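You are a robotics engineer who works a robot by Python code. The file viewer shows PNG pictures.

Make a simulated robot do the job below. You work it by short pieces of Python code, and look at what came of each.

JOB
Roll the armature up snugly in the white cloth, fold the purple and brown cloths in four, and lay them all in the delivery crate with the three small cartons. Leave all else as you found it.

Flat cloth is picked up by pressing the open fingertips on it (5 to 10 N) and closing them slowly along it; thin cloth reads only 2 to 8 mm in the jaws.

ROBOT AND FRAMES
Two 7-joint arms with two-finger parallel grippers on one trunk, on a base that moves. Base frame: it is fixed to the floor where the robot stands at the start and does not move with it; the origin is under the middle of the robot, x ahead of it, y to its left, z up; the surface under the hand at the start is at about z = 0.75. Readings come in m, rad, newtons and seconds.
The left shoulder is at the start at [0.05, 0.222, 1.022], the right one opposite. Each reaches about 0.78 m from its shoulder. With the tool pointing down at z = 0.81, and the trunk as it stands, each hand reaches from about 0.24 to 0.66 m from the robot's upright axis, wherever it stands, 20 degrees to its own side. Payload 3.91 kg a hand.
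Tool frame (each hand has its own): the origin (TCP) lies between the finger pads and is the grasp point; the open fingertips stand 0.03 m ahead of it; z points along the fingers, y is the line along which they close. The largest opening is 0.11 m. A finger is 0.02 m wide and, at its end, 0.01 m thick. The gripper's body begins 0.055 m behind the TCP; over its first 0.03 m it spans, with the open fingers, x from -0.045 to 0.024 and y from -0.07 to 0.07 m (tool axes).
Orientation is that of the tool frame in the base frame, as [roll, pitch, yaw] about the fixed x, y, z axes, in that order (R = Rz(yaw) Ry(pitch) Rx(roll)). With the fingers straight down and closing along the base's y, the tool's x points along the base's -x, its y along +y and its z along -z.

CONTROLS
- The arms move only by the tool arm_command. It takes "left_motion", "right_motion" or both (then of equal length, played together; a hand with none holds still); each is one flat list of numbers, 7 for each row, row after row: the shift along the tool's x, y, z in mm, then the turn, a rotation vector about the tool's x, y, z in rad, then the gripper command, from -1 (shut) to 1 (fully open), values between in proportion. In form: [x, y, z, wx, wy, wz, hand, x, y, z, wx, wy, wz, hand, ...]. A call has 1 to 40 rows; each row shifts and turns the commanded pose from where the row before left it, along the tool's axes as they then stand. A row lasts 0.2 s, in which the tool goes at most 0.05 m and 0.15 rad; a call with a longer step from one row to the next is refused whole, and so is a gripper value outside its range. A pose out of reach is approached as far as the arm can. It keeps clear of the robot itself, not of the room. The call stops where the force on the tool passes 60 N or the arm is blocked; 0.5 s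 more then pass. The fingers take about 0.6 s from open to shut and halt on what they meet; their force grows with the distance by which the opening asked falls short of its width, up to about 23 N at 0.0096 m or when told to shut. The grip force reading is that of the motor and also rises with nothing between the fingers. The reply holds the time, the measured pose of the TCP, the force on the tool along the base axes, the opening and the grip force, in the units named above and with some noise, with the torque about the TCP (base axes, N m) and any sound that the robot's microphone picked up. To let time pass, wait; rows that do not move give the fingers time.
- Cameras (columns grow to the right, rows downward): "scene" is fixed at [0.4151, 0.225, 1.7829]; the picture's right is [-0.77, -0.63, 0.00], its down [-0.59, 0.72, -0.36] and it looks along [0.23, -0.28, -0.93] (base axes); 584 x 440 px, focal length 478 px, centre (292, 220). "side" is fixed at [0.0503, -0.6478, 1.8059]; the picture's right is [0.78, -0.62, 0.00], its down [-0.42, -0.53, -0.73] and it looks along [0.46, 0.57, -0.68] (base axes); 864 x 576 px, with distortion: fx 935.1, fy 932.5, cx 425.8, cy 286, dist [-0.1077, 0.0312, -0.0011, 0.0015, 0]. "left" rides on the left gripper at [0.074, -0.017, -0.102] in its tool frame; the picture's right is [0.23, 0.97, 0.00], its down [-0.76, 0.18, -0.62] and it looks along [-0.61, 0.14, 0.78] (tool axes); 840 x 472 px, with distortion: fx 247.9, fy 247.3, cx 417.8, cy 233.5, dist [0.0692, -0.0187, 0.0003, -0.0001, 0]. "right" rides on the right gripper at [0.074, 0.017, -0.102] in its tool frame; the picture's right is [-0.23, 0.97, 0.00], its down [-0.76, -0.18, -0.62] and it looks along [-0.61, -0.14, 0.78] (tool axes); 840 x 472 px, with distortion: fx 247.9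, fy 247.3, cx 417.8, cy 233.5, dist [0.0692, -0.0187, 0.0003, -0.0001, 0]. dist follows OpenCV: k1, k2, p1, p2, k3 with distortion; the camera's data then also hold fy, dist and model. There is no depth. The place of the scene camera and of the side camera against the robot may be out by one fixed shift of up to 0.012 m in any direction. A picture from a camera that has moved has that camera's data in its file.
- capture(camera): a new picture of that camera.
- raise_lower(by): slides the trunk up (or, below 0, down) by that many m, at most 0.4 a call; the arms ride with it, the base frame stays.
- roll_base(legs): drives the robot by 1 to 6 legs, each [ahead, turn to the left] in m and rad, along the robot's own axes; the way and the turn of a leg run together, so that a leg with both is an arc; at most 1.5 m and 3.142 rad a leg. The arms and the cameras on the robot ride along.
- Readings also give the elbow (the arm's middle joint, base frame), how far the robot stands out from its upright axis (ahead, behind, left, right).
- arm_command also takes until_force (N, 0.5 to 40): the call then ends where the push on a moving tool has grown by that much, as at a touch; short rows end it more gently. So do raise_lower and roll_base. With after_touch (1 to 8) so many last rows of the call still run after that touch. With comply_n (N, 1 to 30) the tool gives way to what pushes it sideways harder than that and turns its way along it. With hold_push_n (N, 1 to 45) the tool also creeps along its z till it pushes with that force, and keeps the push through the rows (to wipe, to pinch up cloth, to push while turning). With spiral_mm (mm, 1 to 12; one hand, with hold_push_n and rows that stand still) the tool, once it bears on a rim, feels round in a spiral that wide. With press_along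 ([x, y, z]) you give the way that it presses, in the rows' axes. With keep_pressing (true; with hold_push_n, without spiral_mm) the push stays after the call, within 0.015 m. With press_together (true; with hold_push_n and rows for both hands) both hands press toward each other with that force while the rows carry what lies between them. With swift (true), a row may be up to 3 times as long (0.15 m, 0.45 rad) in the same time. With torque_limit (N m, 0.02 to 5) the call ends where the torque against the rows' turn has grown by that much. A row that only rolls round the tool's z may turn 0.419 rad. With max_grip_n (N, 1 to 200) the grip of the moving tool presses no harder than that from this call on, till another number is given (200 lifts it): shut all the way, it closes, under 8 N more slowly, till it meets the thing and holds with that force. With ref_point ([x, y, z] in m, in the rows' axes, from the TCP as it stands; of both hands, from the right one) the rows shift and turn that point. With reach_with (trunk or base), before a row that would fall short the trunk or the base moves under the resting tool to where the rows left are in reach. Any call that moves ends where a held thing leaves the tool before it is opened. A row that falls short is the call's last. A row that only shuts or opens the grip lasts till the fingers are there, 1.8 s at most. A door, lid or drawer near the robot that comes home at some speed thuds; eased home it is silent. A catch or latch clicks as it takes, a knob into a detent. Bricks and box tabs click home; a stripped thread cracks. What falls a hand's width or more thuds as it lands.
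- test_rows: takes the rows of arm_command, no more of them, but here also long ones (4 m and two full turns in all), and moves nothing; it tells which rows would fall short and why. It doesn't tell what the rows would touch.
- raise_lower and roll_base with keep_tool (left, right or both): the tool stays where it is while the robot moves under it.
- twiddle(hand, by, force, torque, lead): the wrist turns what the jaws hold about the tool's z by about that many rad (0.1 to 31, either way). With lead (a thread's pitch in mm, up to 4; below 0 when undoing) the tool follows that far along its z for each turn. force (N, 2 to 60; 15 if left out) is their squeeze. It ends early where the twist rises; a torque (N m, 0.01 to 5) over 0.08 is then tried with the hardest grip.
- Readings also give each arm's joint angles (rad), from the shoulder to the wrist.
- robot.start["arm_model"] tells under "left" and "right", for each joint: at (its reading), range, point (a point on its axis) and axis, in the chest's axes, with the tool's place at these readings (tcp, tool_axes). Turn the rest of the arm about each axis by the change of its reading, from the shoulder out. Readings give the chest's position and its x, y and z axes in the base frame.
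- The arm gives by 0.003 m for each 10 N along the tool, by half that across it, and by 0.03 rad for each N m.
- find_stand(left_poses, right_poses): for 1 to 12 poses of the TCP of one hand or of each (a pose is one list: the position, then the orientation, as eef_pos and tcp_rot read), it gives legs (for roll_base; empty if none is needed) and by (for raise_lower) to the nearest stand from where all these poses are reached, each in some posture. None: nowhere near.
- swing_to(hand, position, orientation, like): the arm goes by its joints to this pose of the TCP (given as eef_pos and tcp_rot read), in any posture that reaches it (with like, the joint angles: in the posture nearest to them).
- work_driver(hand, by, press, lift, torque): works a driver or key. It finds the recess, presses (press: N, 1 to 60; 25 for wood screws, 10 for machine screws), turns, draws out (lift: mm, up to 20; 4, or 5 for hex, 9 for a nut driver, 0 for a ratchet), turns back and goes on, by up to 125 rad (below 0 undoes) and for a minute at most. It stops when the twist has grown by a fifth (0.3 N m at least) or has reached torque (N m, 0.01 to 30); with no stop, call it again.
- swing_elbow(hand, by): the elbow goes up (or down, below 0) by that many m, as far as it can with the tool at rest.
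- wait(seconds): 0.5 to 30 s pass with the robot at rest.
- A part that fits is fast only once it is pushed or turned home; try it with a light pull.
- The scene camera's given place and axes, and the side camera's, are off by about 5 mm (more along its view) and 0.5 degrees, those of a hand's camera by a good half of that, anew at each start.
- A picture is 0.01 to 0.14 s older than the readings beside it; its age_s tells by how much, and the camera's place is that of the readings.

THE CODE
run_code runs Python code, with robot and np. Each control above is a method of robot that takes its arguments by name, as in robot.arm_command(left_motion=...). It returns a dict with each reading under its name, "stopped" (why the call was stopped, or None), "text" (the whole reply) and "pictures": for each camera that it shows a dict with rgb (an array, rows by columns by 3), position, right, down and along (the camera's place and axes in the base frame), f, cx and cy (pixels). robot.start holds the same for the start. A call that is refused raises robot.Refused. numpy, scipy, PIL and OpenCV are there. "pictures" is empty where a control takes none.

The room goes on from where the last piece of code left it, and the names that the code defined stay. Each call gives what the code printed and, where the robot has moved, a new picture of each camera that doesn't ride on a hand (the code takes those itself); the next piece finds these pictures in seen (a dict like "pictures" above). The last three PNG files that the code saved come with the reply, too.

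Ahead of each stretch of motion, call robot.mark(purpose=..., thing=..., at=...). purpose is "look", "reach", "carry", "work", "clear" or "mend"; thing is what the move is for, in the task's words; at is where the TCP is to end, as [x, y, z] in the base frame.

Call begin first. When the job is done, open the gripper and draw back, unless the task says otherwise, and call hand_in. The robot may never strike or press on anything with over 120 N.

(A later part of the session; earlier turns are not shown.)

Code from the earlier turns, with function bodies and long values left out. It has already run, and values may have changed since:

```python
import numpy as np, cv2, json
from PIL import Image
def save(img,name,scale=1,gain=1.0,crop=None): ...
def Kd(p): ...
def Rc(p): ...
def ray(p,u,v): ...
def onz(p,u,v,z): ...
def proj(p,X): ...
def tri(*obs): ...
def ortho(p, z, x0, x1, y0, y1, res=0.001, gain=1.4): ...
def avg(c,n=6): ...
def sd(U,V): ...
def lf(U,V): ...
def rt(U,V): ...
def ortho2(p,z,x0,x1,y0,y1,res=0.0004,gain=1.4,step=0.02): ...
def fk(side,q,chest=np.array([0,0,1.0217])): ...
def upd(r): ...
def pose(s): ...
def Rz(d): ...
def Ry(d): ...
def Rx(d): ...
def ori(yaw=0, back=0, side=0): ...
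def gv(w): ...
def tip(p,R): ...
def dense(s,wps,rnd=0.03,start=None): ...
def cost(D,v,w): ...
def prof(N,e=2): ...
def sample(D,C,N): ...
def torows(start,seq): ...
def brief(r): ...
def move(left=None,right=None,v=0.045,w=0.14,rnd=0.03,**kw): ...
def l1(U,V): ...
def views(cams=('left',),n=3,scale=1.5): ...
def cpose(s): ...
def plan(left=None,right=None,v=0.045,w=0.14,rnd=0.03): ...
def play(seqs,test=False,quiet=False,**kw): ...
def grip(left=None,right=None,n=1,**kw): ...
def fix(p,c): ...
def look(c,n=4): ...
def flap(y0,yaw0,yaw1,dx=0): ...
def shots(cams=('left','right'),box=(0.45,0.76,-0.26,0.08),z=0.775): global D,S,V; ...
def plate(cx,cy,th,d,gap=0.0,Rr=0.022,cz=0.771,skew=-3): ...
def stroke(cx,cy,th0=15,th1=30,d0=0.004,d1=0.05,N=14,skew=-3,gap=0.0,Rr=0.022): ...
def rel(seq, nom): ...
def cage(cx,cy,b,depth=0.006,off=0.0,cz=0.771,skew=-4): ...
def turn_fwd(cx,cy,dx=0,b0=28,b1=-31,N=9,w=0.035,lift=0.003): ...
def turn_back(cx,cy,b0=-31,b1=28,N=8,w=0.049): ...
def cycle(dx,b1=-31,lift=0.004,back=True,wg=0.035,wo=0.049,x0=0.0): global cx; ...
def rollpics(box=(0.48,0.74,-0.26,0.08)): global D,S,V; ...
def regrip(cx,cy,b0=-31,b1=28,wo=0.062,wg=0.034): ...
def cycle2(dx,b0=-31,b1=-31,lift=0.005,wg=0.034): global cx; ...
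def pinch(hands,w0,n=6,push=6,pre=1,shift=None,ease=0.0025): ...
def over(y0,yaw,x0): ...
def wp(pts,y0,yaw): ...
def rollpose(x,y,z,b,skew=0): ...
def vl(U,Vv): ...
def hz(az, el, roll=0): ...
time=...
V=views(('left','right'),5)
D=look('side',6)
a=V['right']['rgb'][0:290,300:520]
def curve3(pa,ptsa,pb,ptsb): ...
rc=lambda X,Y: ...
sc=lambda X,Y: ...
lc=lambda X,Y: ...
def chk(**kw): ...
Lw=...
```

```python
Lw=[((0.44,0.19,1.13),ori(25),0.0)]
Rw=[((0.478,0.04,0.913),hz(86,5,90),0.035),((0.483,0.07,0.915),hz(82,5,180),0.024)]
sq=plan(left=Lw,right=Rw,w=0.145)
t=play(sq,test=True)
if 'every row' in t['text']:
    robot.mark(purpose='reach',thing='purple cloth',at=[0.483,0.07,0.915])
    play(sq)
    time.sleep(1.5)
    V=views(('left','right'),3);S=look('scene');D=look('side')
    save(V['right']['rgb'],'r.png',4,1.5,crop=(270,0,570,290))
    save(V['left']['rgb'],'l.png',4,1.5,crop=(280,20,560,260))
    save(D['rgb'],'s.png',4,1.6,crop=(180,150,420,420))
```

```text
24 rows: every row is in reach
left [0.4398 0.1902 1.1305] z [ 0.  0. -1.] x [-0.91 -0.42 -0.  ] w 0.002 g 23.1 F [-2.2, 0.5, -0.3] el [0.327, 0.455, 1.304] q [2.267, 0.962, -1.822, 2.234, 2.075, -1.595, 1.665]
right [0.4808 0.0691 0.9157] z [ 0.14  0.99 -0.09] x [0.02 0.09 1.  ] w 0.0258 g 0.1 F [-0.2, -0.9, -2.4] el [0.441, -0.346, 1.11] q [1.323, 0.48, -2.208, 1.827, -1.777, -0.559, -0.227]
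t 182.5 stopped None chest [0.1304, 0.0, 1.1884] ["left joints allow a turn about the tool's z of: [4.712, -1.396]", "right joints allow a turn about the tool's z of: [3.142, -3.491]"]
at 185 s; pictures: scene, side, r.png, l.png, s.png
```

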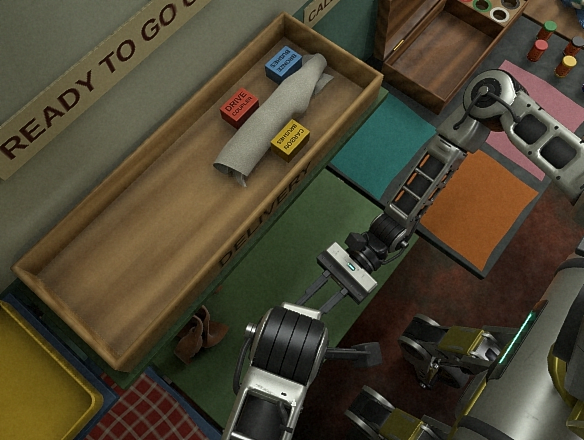

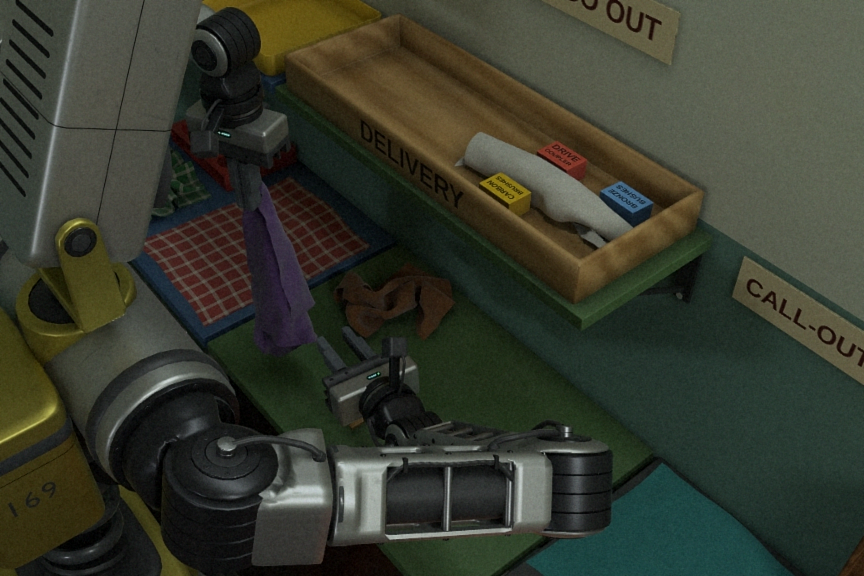

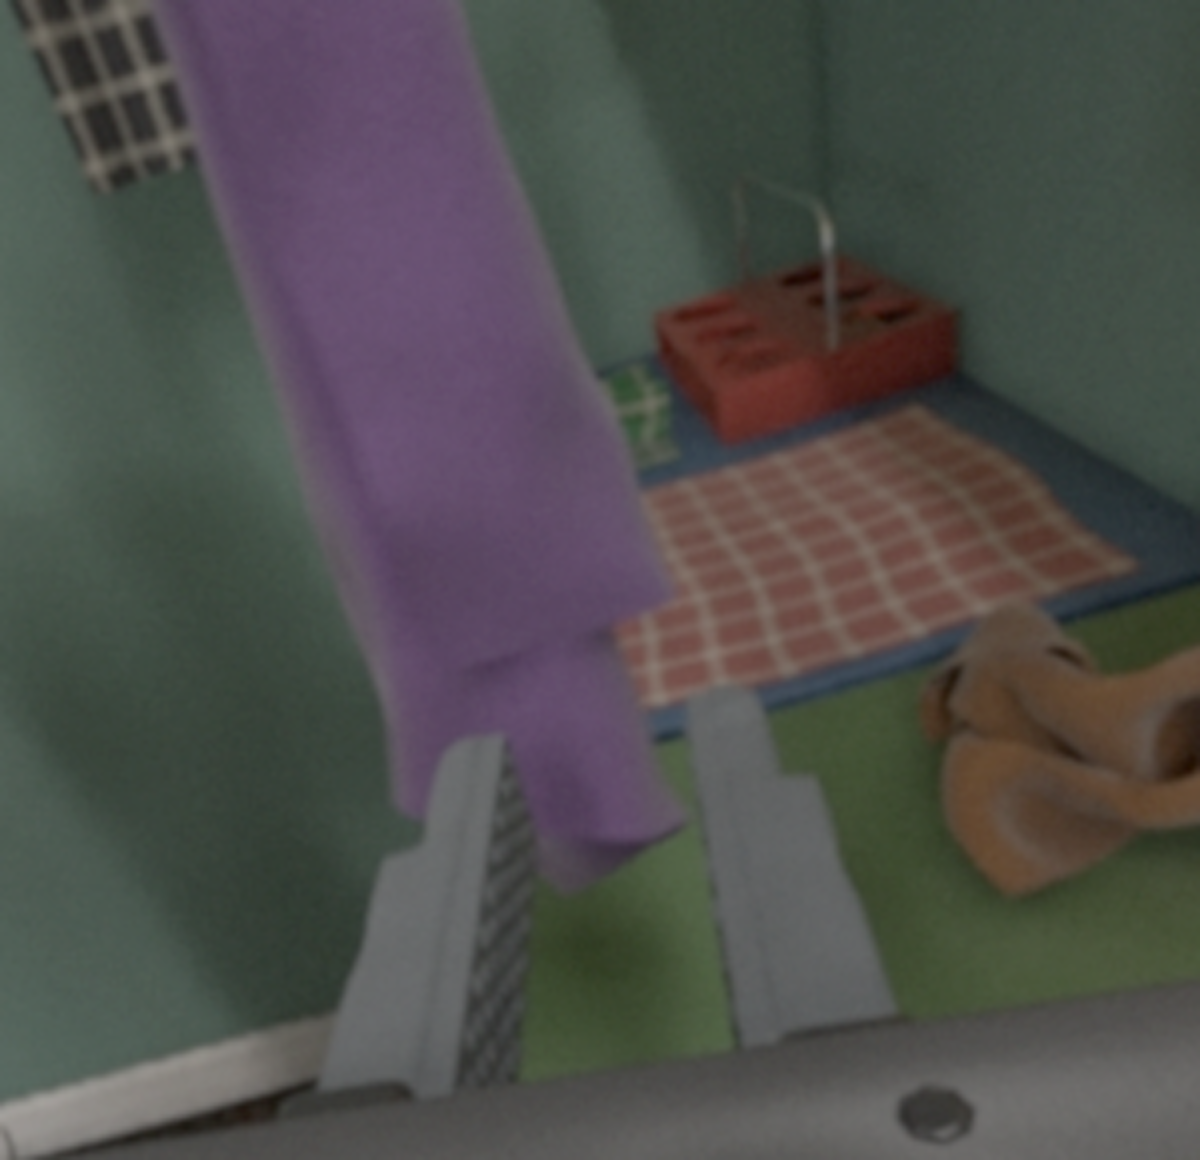

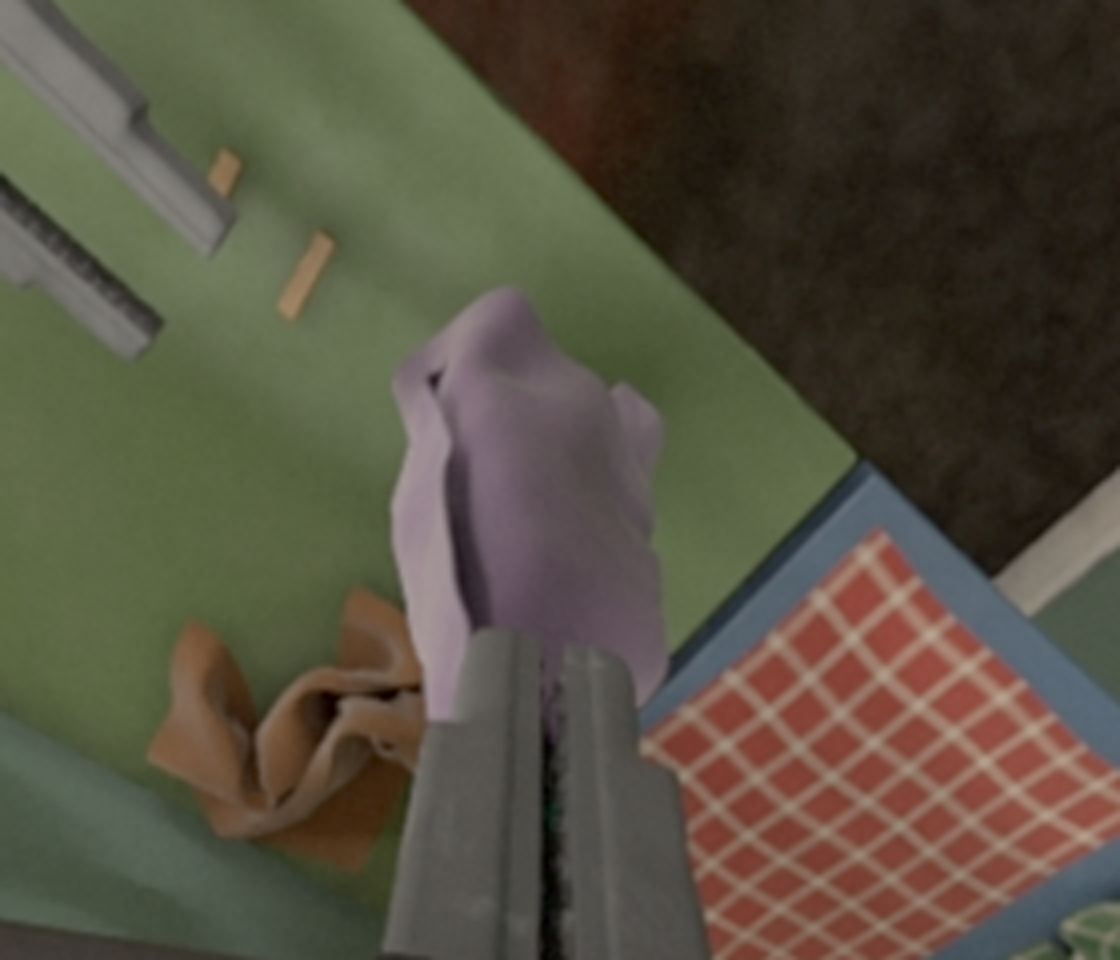

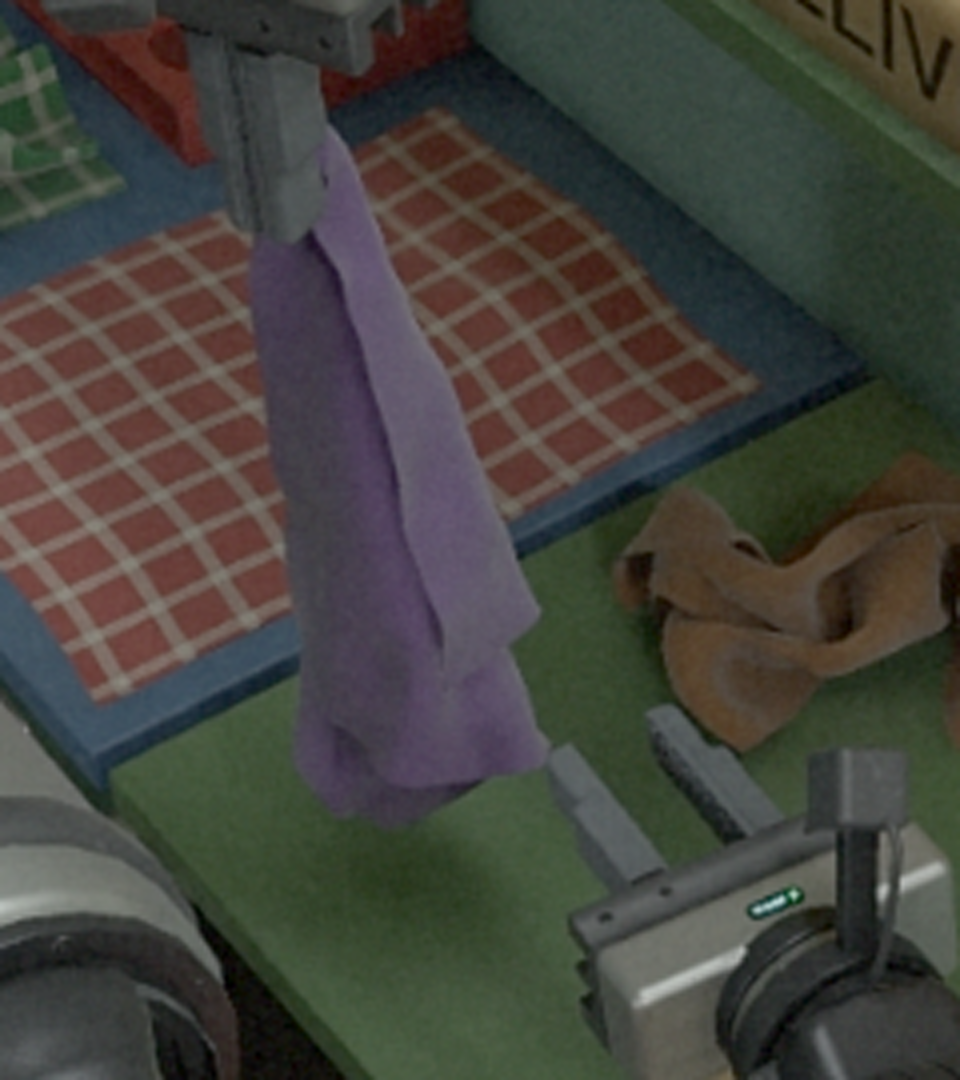

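```python
V=views(('left','right'),8);S=look('scene');D=look('side',8)
def enh(img,crop,scale,name=None,flip=False):
    a=img[crop[1]:crop[3],crop[0]:crop[2]].astype(float)
    g=a.mean(2);m=(a[...,2]>a[...,1]*1.05)&(a[...,0]>a[...,1]*1.02)
    if m.sum()<200: m=np.ones_like(m)
    lo,hi=np.percentile(g[m],[0.5,99.5])
    a=np.clip((a-lo*0.85)/(hi*1.1-lo*0.85),0,1)*255
    a=cv2.resize(a.astype(np.uint8),None,fx=scale,fy=scale,interpolation=cv2.INTER_CUBIC)
    if name: Image.fromarray(a).save(name)
    return a
enh(V['right']['rgb'],(310,20,470,230),5,'r.png');enh(V['left']['rgb'],(350,70,470,220),6,'l.png');enh(D['rgb'],(230,200,340,370),6,'s.png')
print('corner',tri((V['left'],389.3,115),(D,291.3,320),(V['right'],387,168)))
print('bend',tri((V['left'],378,147),(D,315,302.5),(V['right'],437.5,150)))
print('2nd',tri((V['left'],378.5,115),(D,317,338),(V['right'],440,206)))
```

```text
corner (array([0.464 , 0.166 , 0.9025]), [0.0019, 0.0024, 0.0023])
bend (array([0.5085, 0.1757, 0.9004]), [0.0032, 0.0026, 0.003])
2nd (array([0.4937, 0.157 , 0.8539]), [0.0089, 0.0019, 0.008])
at 185 s; pictures: r.png, l.png, s.png
```

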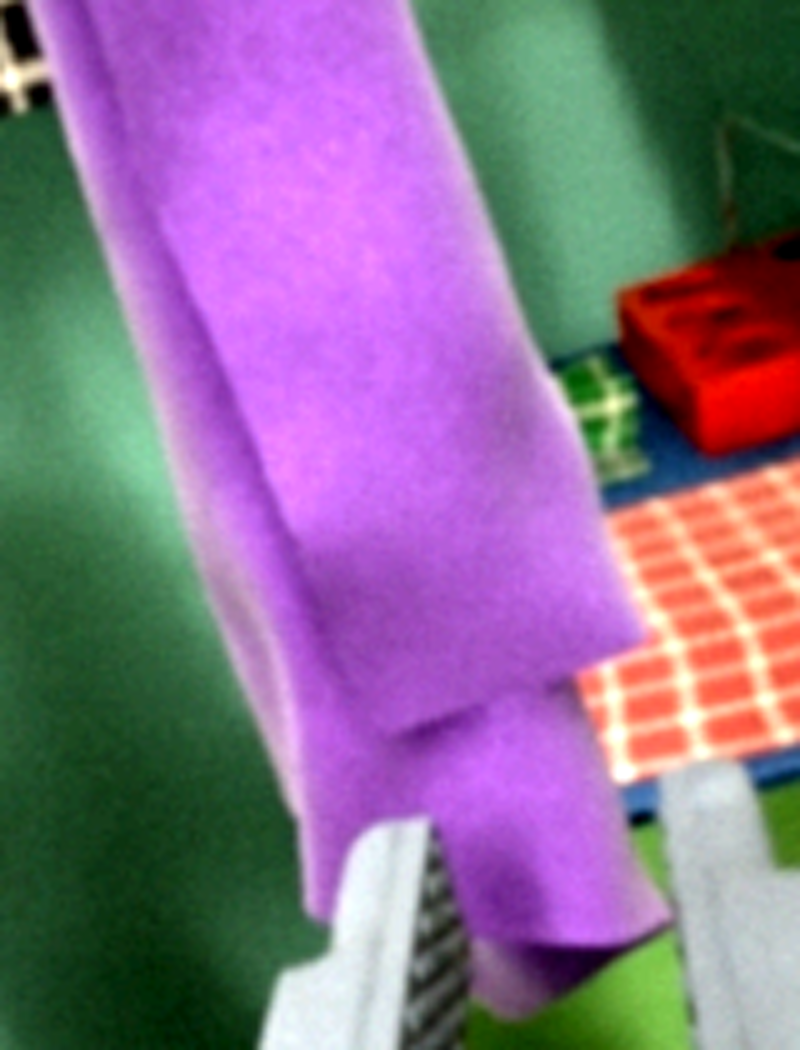

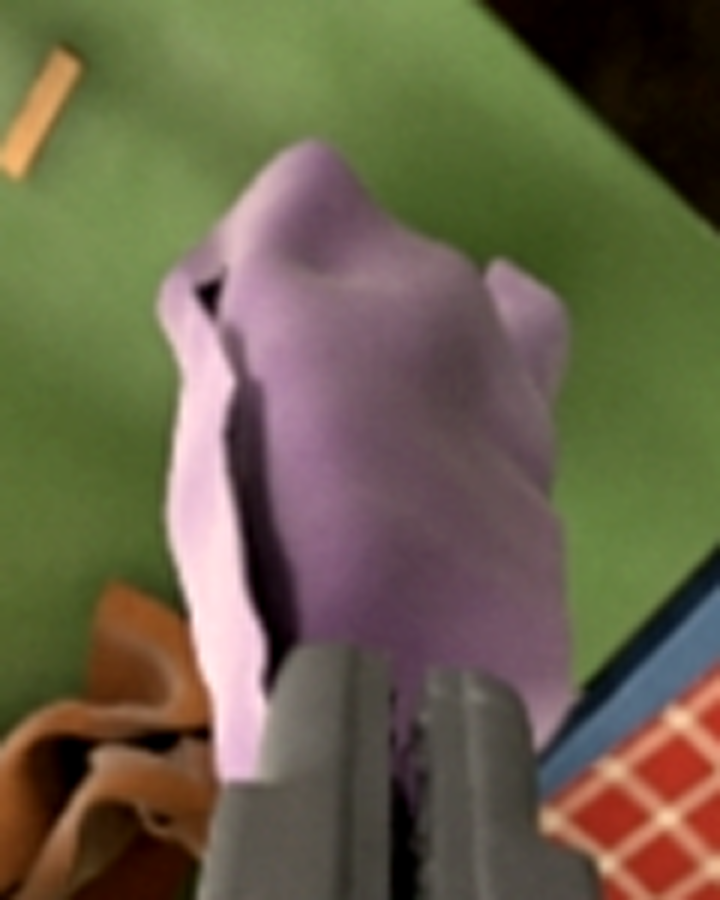

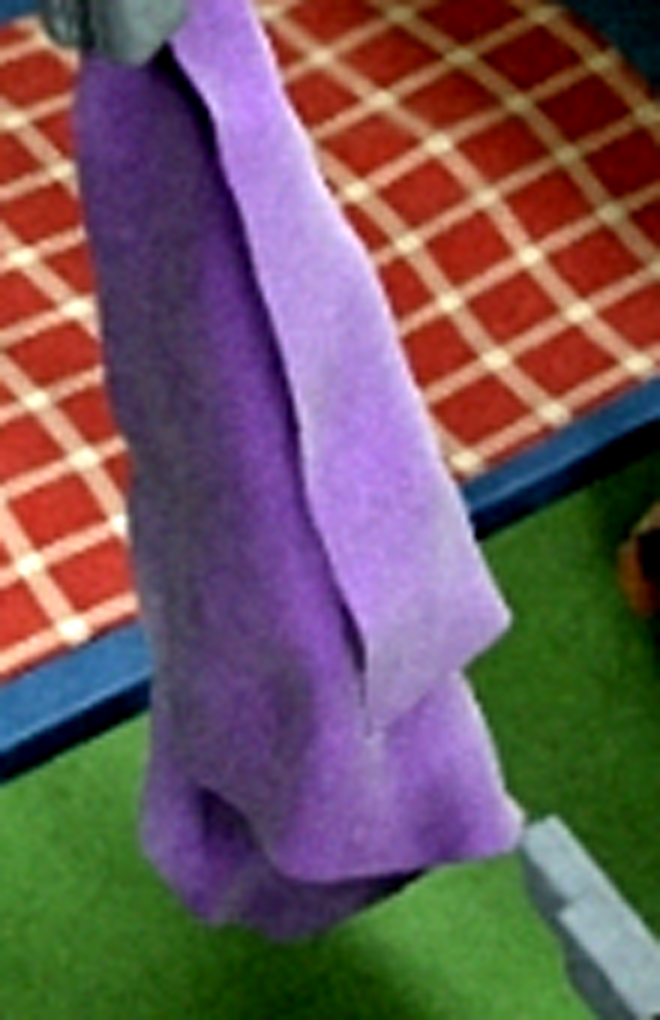

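```python
Lw=[((0.455,0.175,1.13),ori(80),0.0)]
sq=plan(left=Lw,w=0.12)
t=play(sq,test=True)
if 'every row' in t['text']:
    robot.mark(purpose='work',thing='purple cloth',at=[0.455,0.175,1.13])
    play(sq)
    time.sleep(2)
    V=views(('left','right'),5);S=look('scene');D=look('side',6)
    enh(V['right']['rgb'],(310,20,490,240),5,'r.png');enh(V['left']['rgb'],(330,60,470,220),6,'l.png');enh(D['rgb'],(230,200,360,390),6,'s.png')
```

```text
10 rows: every row is in reach
left [0.4546 0.1748 1.1304] z [ 0. -0. -1.] x [-0.18 -0.98  0.  ] w 0.002 g 23.0 F [-0.5, -0.6, -0.5] el [0.334, 0.437, 1.328] q [2.342, 0.867, -1.943, 2.175, 2.101, -1.508, 2.592]
right [0.4811 0.069  0.9159] z [ 0.14  0.99 -0.09] x [0.02 0.09 1.  ] w 0.0258 g 0.1 F [-0.7, -2.6, -2.4] el [0.441, -0.345, 1.111] q [1.323, 0.478, -2.208, 1.826, -1.778, -0.56, -0.223]
t 187.1 stopped None chest [0.1304, -0.0002, 1.1892] ["left joints allow a turn about the tool's z of: [5.76, -0.698]"]
at 187 s; pictures: scene, side, r.png, l.png, s.png
```

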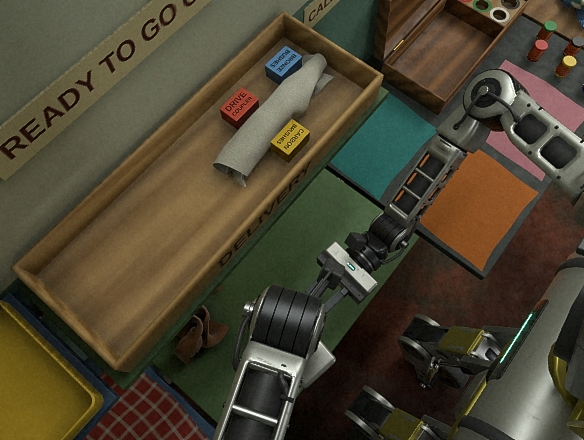

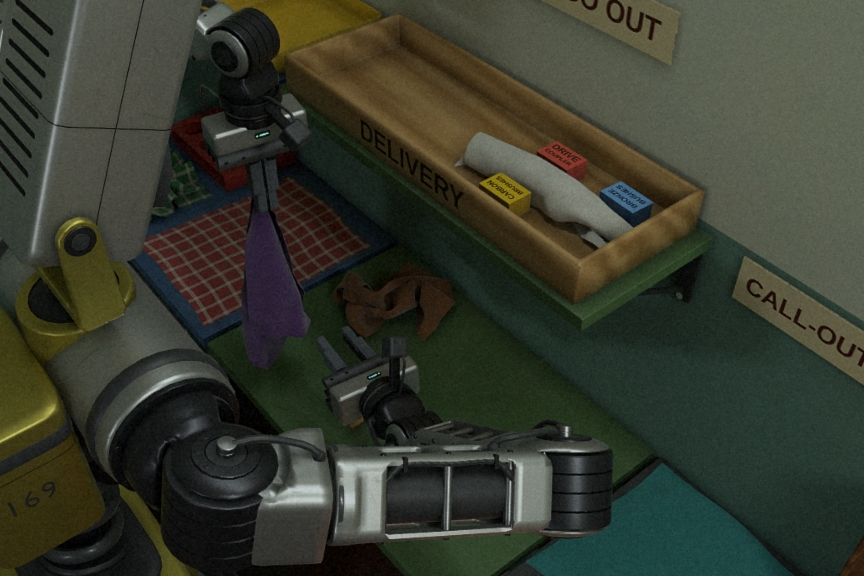

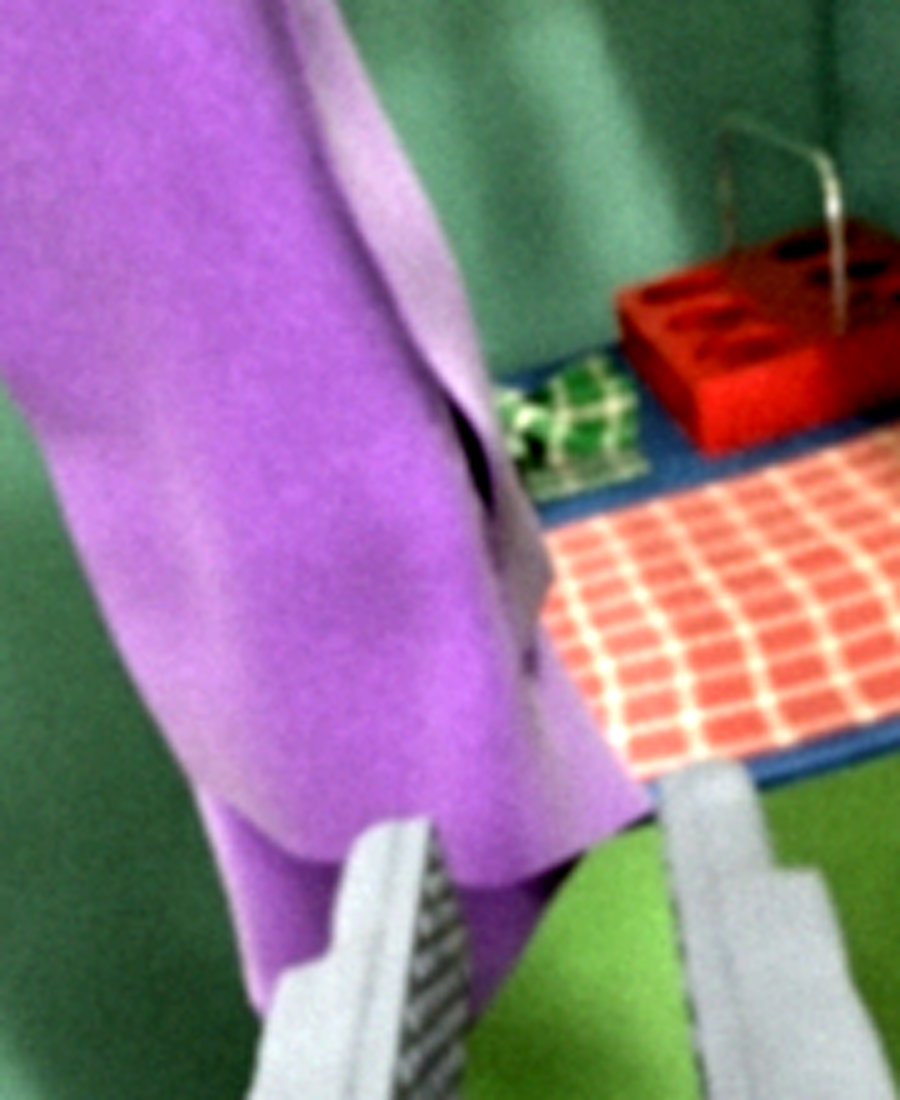

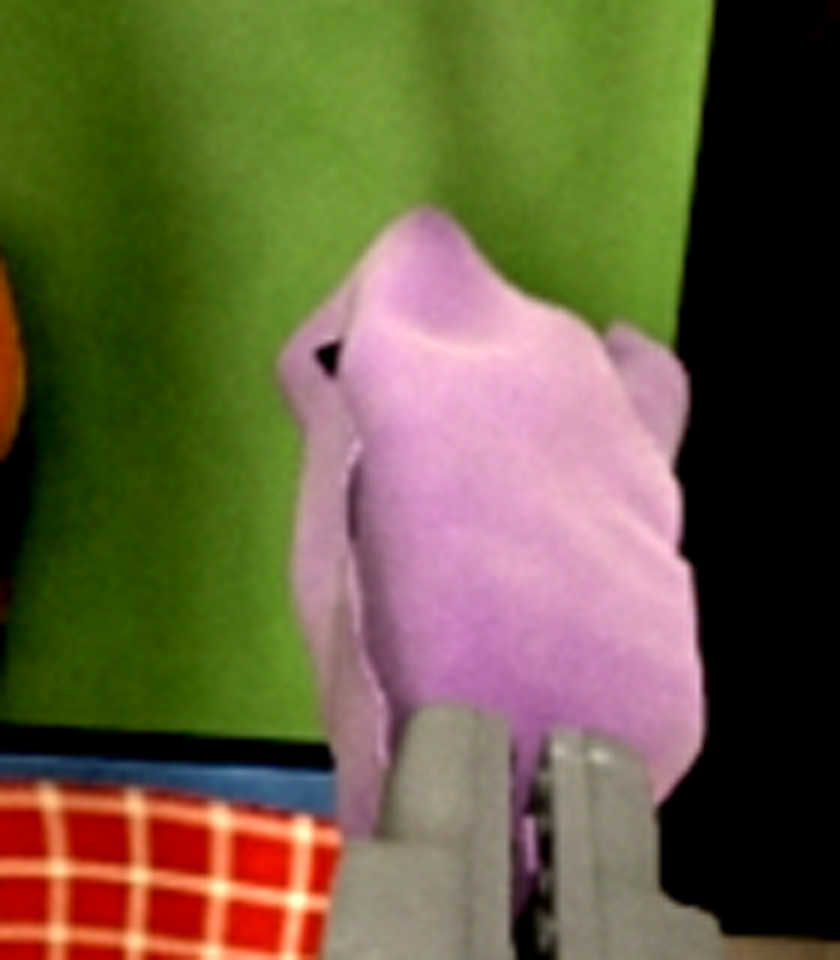

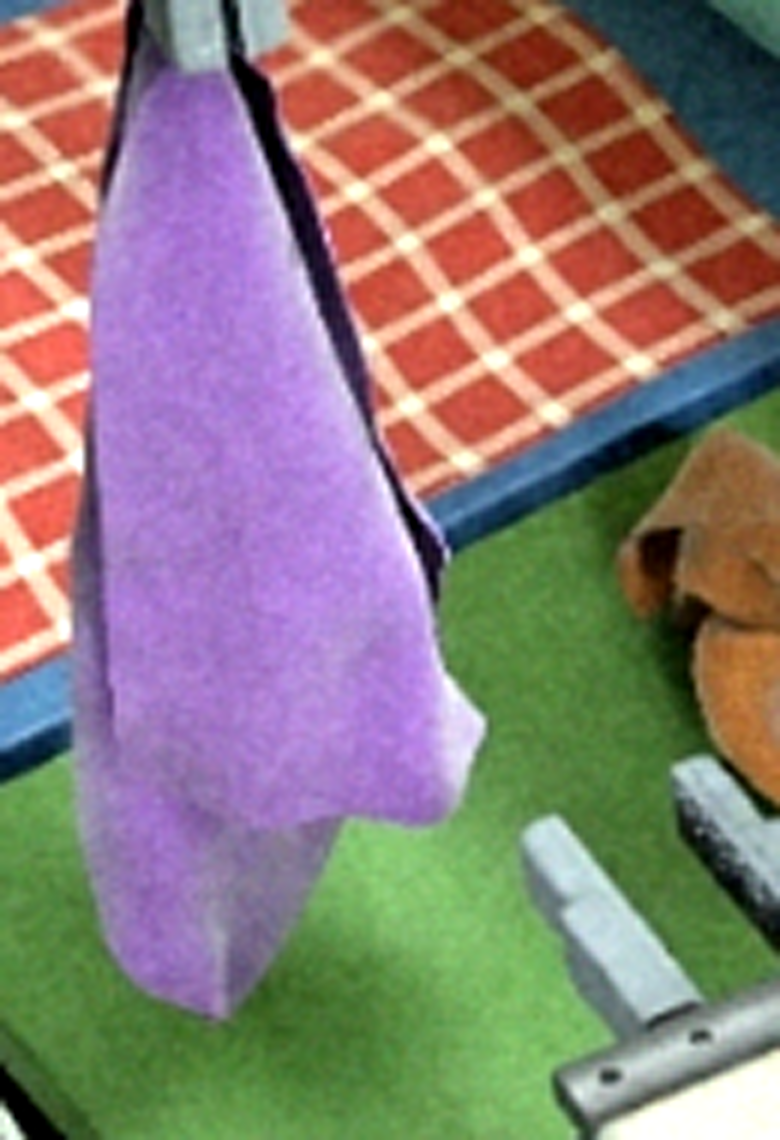

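```python
rc=lambda X,Y:(310+X/5,20+Y/5);lc=lambda X,Y:(330+X/6,60+Y/6);sc=lambda X,Y:(230+X/6,200+Y/6)
print('corner',tri((V['right'],*rc(533,665)),(V['left'],*lc(340,372))))
print('edge')
curve3(V['right'],[rc(533,665),rc(510,600),rc(497,510),rc(488,450),rc(440,385),rc(380,260)],V['left'],[lc(338,372),lc(356,440),lc(348,500),lc(352,580),lc(380,680),lc(385,740)])
print('edge by side')
curve3(V['right'],[rc(510,600),rc(497,510),rc(488,450),rc(440,385),rc(380,260)],D,[sc(435,640),sc(440,590),sc(447,555),sc(405,490),sc(378,430),sc(360,340),sc(320,230)])
print('bend',tri((V['right'],*rc(553,580)),(V['left'],*lc(292,570))))
print('2nd tip',tri((V['right'],*rc(652,808)),(D,*sc(485,720)),(V['left'],*lc(280,365))))
print('2nd hem')
curve3(V['right'],[rc(580,850),rc(500,885),rc(450,875),rc(330,862),rc(260,835),rc(220,795)],D,[sc(485,720),sc(465,780),sc(440,822),sc(345,818),sc(250,826),sc(180,795),sc(115,720)])
print('bottom',tri((V['right'],*rc(400,1090)),(D,*sc(220,1020))))
p,R=pose('right');print(proj(V['right'],[p+0.03*R[:,2]+d*R[:,1] for d in(-0.0129,0.0129)]))
```

```text
corner (array([0.4937, 0.1884, 0.8965]), [0.0005, 0.0005])
edge
(416.6, 153.0) [386.3 122. ] (array([0.4939, 0.1884, 0.8965]), [0.0003, 0.0003])
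(412.0, 140.0) [386.3 122. ] (array([0.4926, 0.1847, 0.9106]), [0.0004, 0.0004])
(409.4, 122.0) [386.3 122. ] (array([0.4924, 0.1805, 0.9265]), [0.002, 0.002])
(407.6, 110.0) [386.3 122. ] (array([0.4923, 0.178 , 0.936 ]), [0.0028, 0.0028])
(398.0, 97.0) [386.3 122. ] (array([0.4894, 0.1751, 0.9472]), [0.0011, 0.0011])
(386.0, 72.0) [386.3 122. ] (array([0.4867, 0.1706, 0.9643]), [0.0002, 0.0002])
edge by side
(412.0, 140.0) [303.1 300.4] (array([0.4929, 0.1831, 0.9113]), [0.0, 0.0])
(409.4, 122.0) [304.4 293.1] (array([0.4943, 0.1795, 0.9271]), [0.0, 0.0])
(407.6, 110.0) [299.5 284.8] (array([0.4959, 0.1935, 0.9316]), [0.0, 0.0])
(398.0, 97.0) [297.6 281.8] (array([0.4908, 0.1882, 0.944 ]), [0.0, 0.0])
(386.0, 72.0) [293.6 273.1] (array([0.4871, 0.1895, 0.9611]), [0.0, 0.0])
bend (array([0.5053, 0.2329, 0.8922]), [0.0008, 0.0008])
2nd tip (array([0.5112, 0.1993, 0.8517]), [0.0016, 0.0021, 0.0008])
2nd hem
(426.0, 190.0) [308.6 326.6] (array([0.494 , 0.1785, 0.8623]), [0.0001, 0.0001])
(410.0, 197.0) [305.  334.2] (array([0.4777, 0.1615, 0.871 ]), [0.0, 0.0])
(400.0, 195.0) [304.6 334.8] (array([0.4707, 0.1498, 0.8837]), [0.0, 0.0])
(376.0, 192.4) [300.2 336.9] (array([0.4556, 0.1349, 0.9013]), [0.0, 0.0])
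(362.0, 187.0) [303.6 336.5] (array([0.4517, 0.1177, 0.9183]), [0.0001, 0.0001])
(354.0, 179.0) [255.7 327.5] (array([0.4266, 0.2079, 0.8797]), [0.0, 0.0])
bottom (array([0.4342, 0.2131, 0.7826]), [0.0008, 0.0008])
[[397.39518068 199.20598663]
 [439.10481638 190.65872936]]
at 187 s; pictures: none, as the robot has not moved
```

```python
R=hz(88,5,180)
Rw=[(tip((0.500,0.14,0.914),R),R,0.03),(tip((0.498,0.176,0.914),R),R,0.03)]
robot.mark(purpose='reach',thing='purple cloth',at=[float(x) for x in Rw[-1][0]])
move(right=Rw,v=0.018,rnd=0.01)
time.sleep(1)
V=views(('left','right'),4);D=look('side',5)
enh(V['right']['rgb'],(330,90,510,280),5,'r.png');enh(V['left']['rgb'],(330,60,470,220),6,'l.png');enh(D['rgb'],(230,200,360,390),6,'s.png')
```

```text
left [0.4546 0.175  1.1303] z [-0. -0. -1.] x [-0.18 -0.98  0.  ] w 0.002 g 23.6 F [-1.4, -0.2, -1.3] el [0.334, 0.437, 1.328] q [2.342, 0.867, -1.941, 2.176, 2.101, -1.508, 2.59]
right [0.4945 0.1453 0.917 ] z [ 0.03  1.   -0.09] x [0.01 0.09 1.  ] w 0.029 g 0.1 F [-0.8, -2.5, -4.0] el [0.464, -0.271, 1.111] q [1.34, 0.218, -2.187, 1.593, -1.854, -0.553, -0.009]
t 188.9 stopped None chest [0.1304, 0.0, 1.1892] ["right joints allow a turn about the tool's z of: [2.967, -3.665]"]
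at 189 s; pictures: scene, side, r.png, l.png, s.png
```

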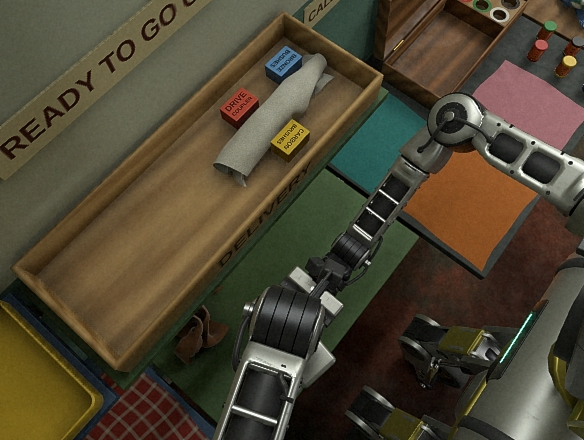

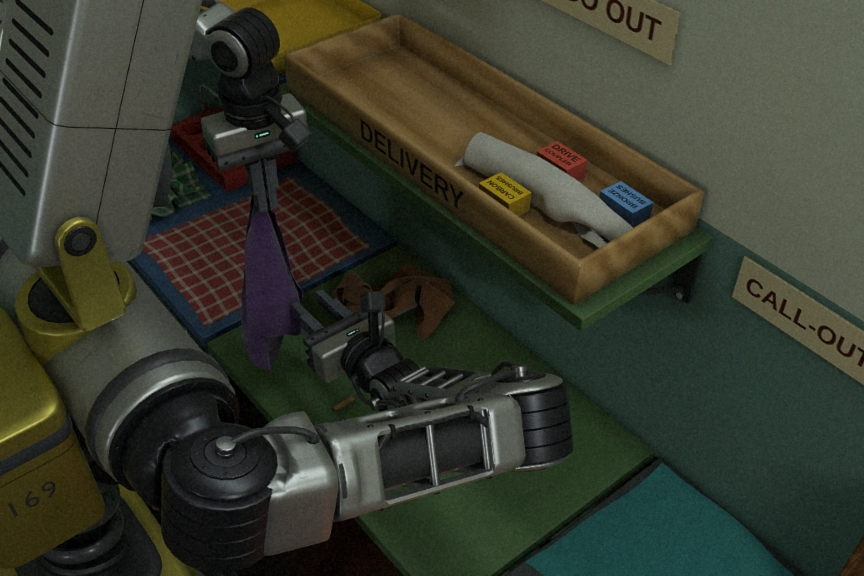

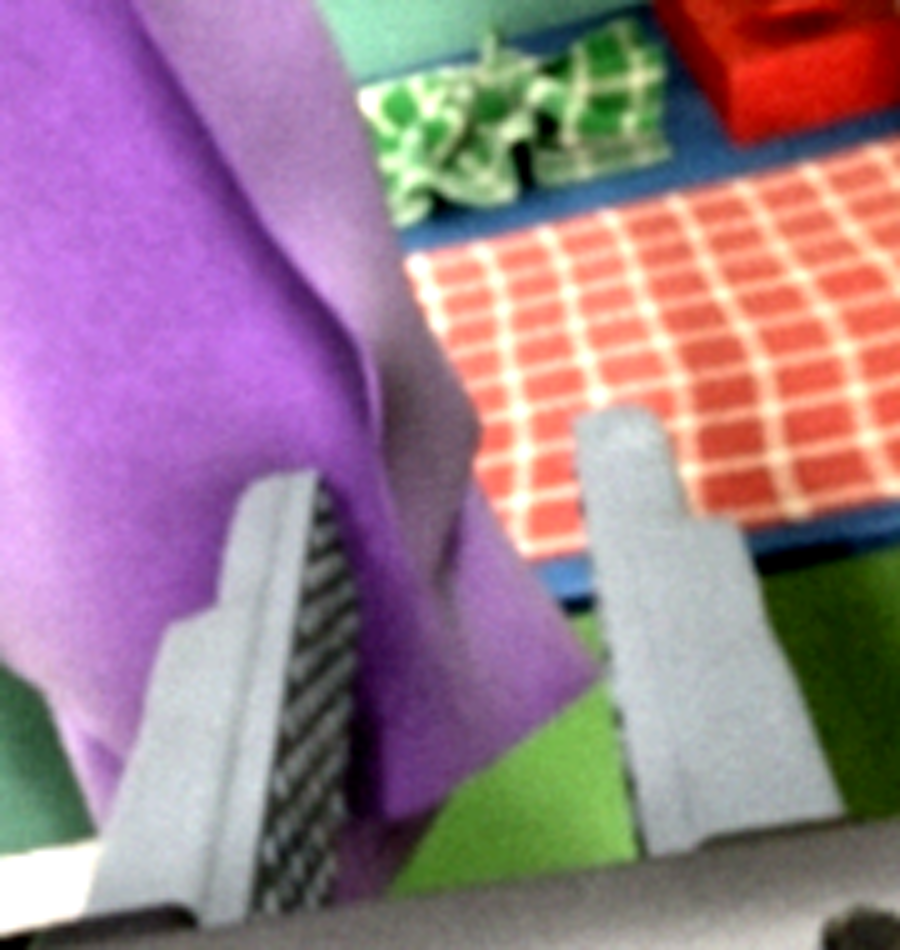

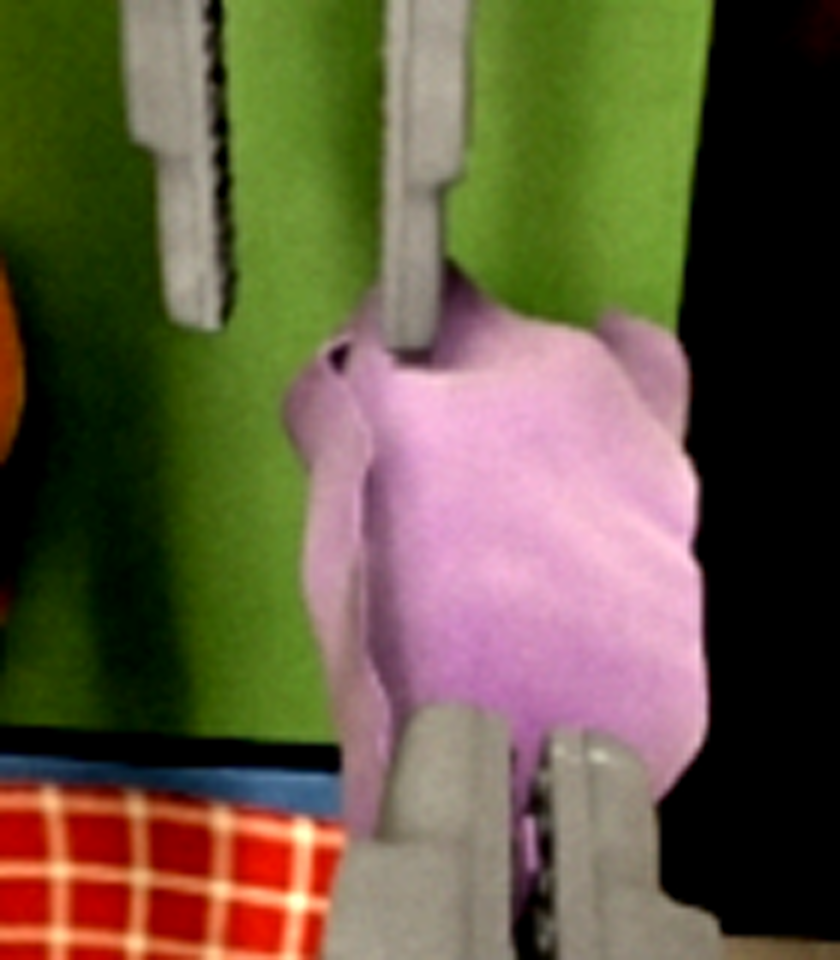

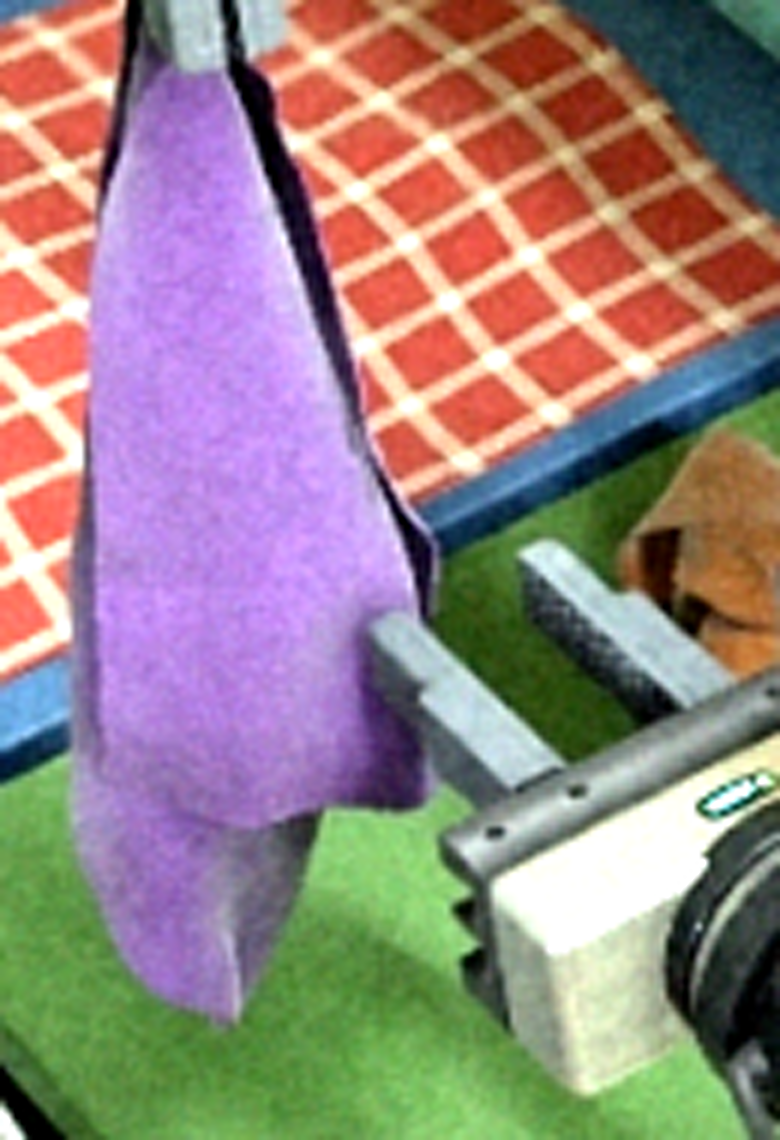

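```python
Rw=[(tip((0.501,0.203,0.912),R),R,0.03)]
robot.mark(purpose='reach',thing='purple cloth',at=[float(x) for x in Rw[-1][0]])
move(right=Rw,v=0.015,rnd=0.01)
time.sleep(0.5)
V=views(('left','right'),4);D=look('side',5)
enh(V['right']['rgb'],(330,90,510,280),5,'r.png');enh(V['left']['rgb'],(330,60,470,220),6,'l.png');enh(D['rgb'],(220,200,360,390),6,'s.png')
```

```text
left [0.4545 0.1749 1.1303] z [-0. -0. -1.] x [-0.18 -0.98  0.  ] w 0.002 g 22.8 F [-1.4, -0.2, -1.3] el [0.333, 0.437, 1.328] q [2.342, 0.867, -1.941, 2.176, 2.101, -1.508, 2.59]
right [0.4975 0.1726 0.9149] z [ 0.03  1.   -0.09] x [0.01 0.09 1.  ] w 0.029 g 0.1 F [0.9, -1.4, -2.3] el [0.465, -0.247, 1.103] q [1.316, 0.14, -2.161, 1.515, -1.84, -0.532, 0.003]
t 190.5 stopped None chest [0.1304, -0.0001, 1.1892] ["right joints allow a turn about the tool's z of: [2.967, -3.665]"]
at 191 s; pictures: scene, side, r.png, l.png, s.png
```

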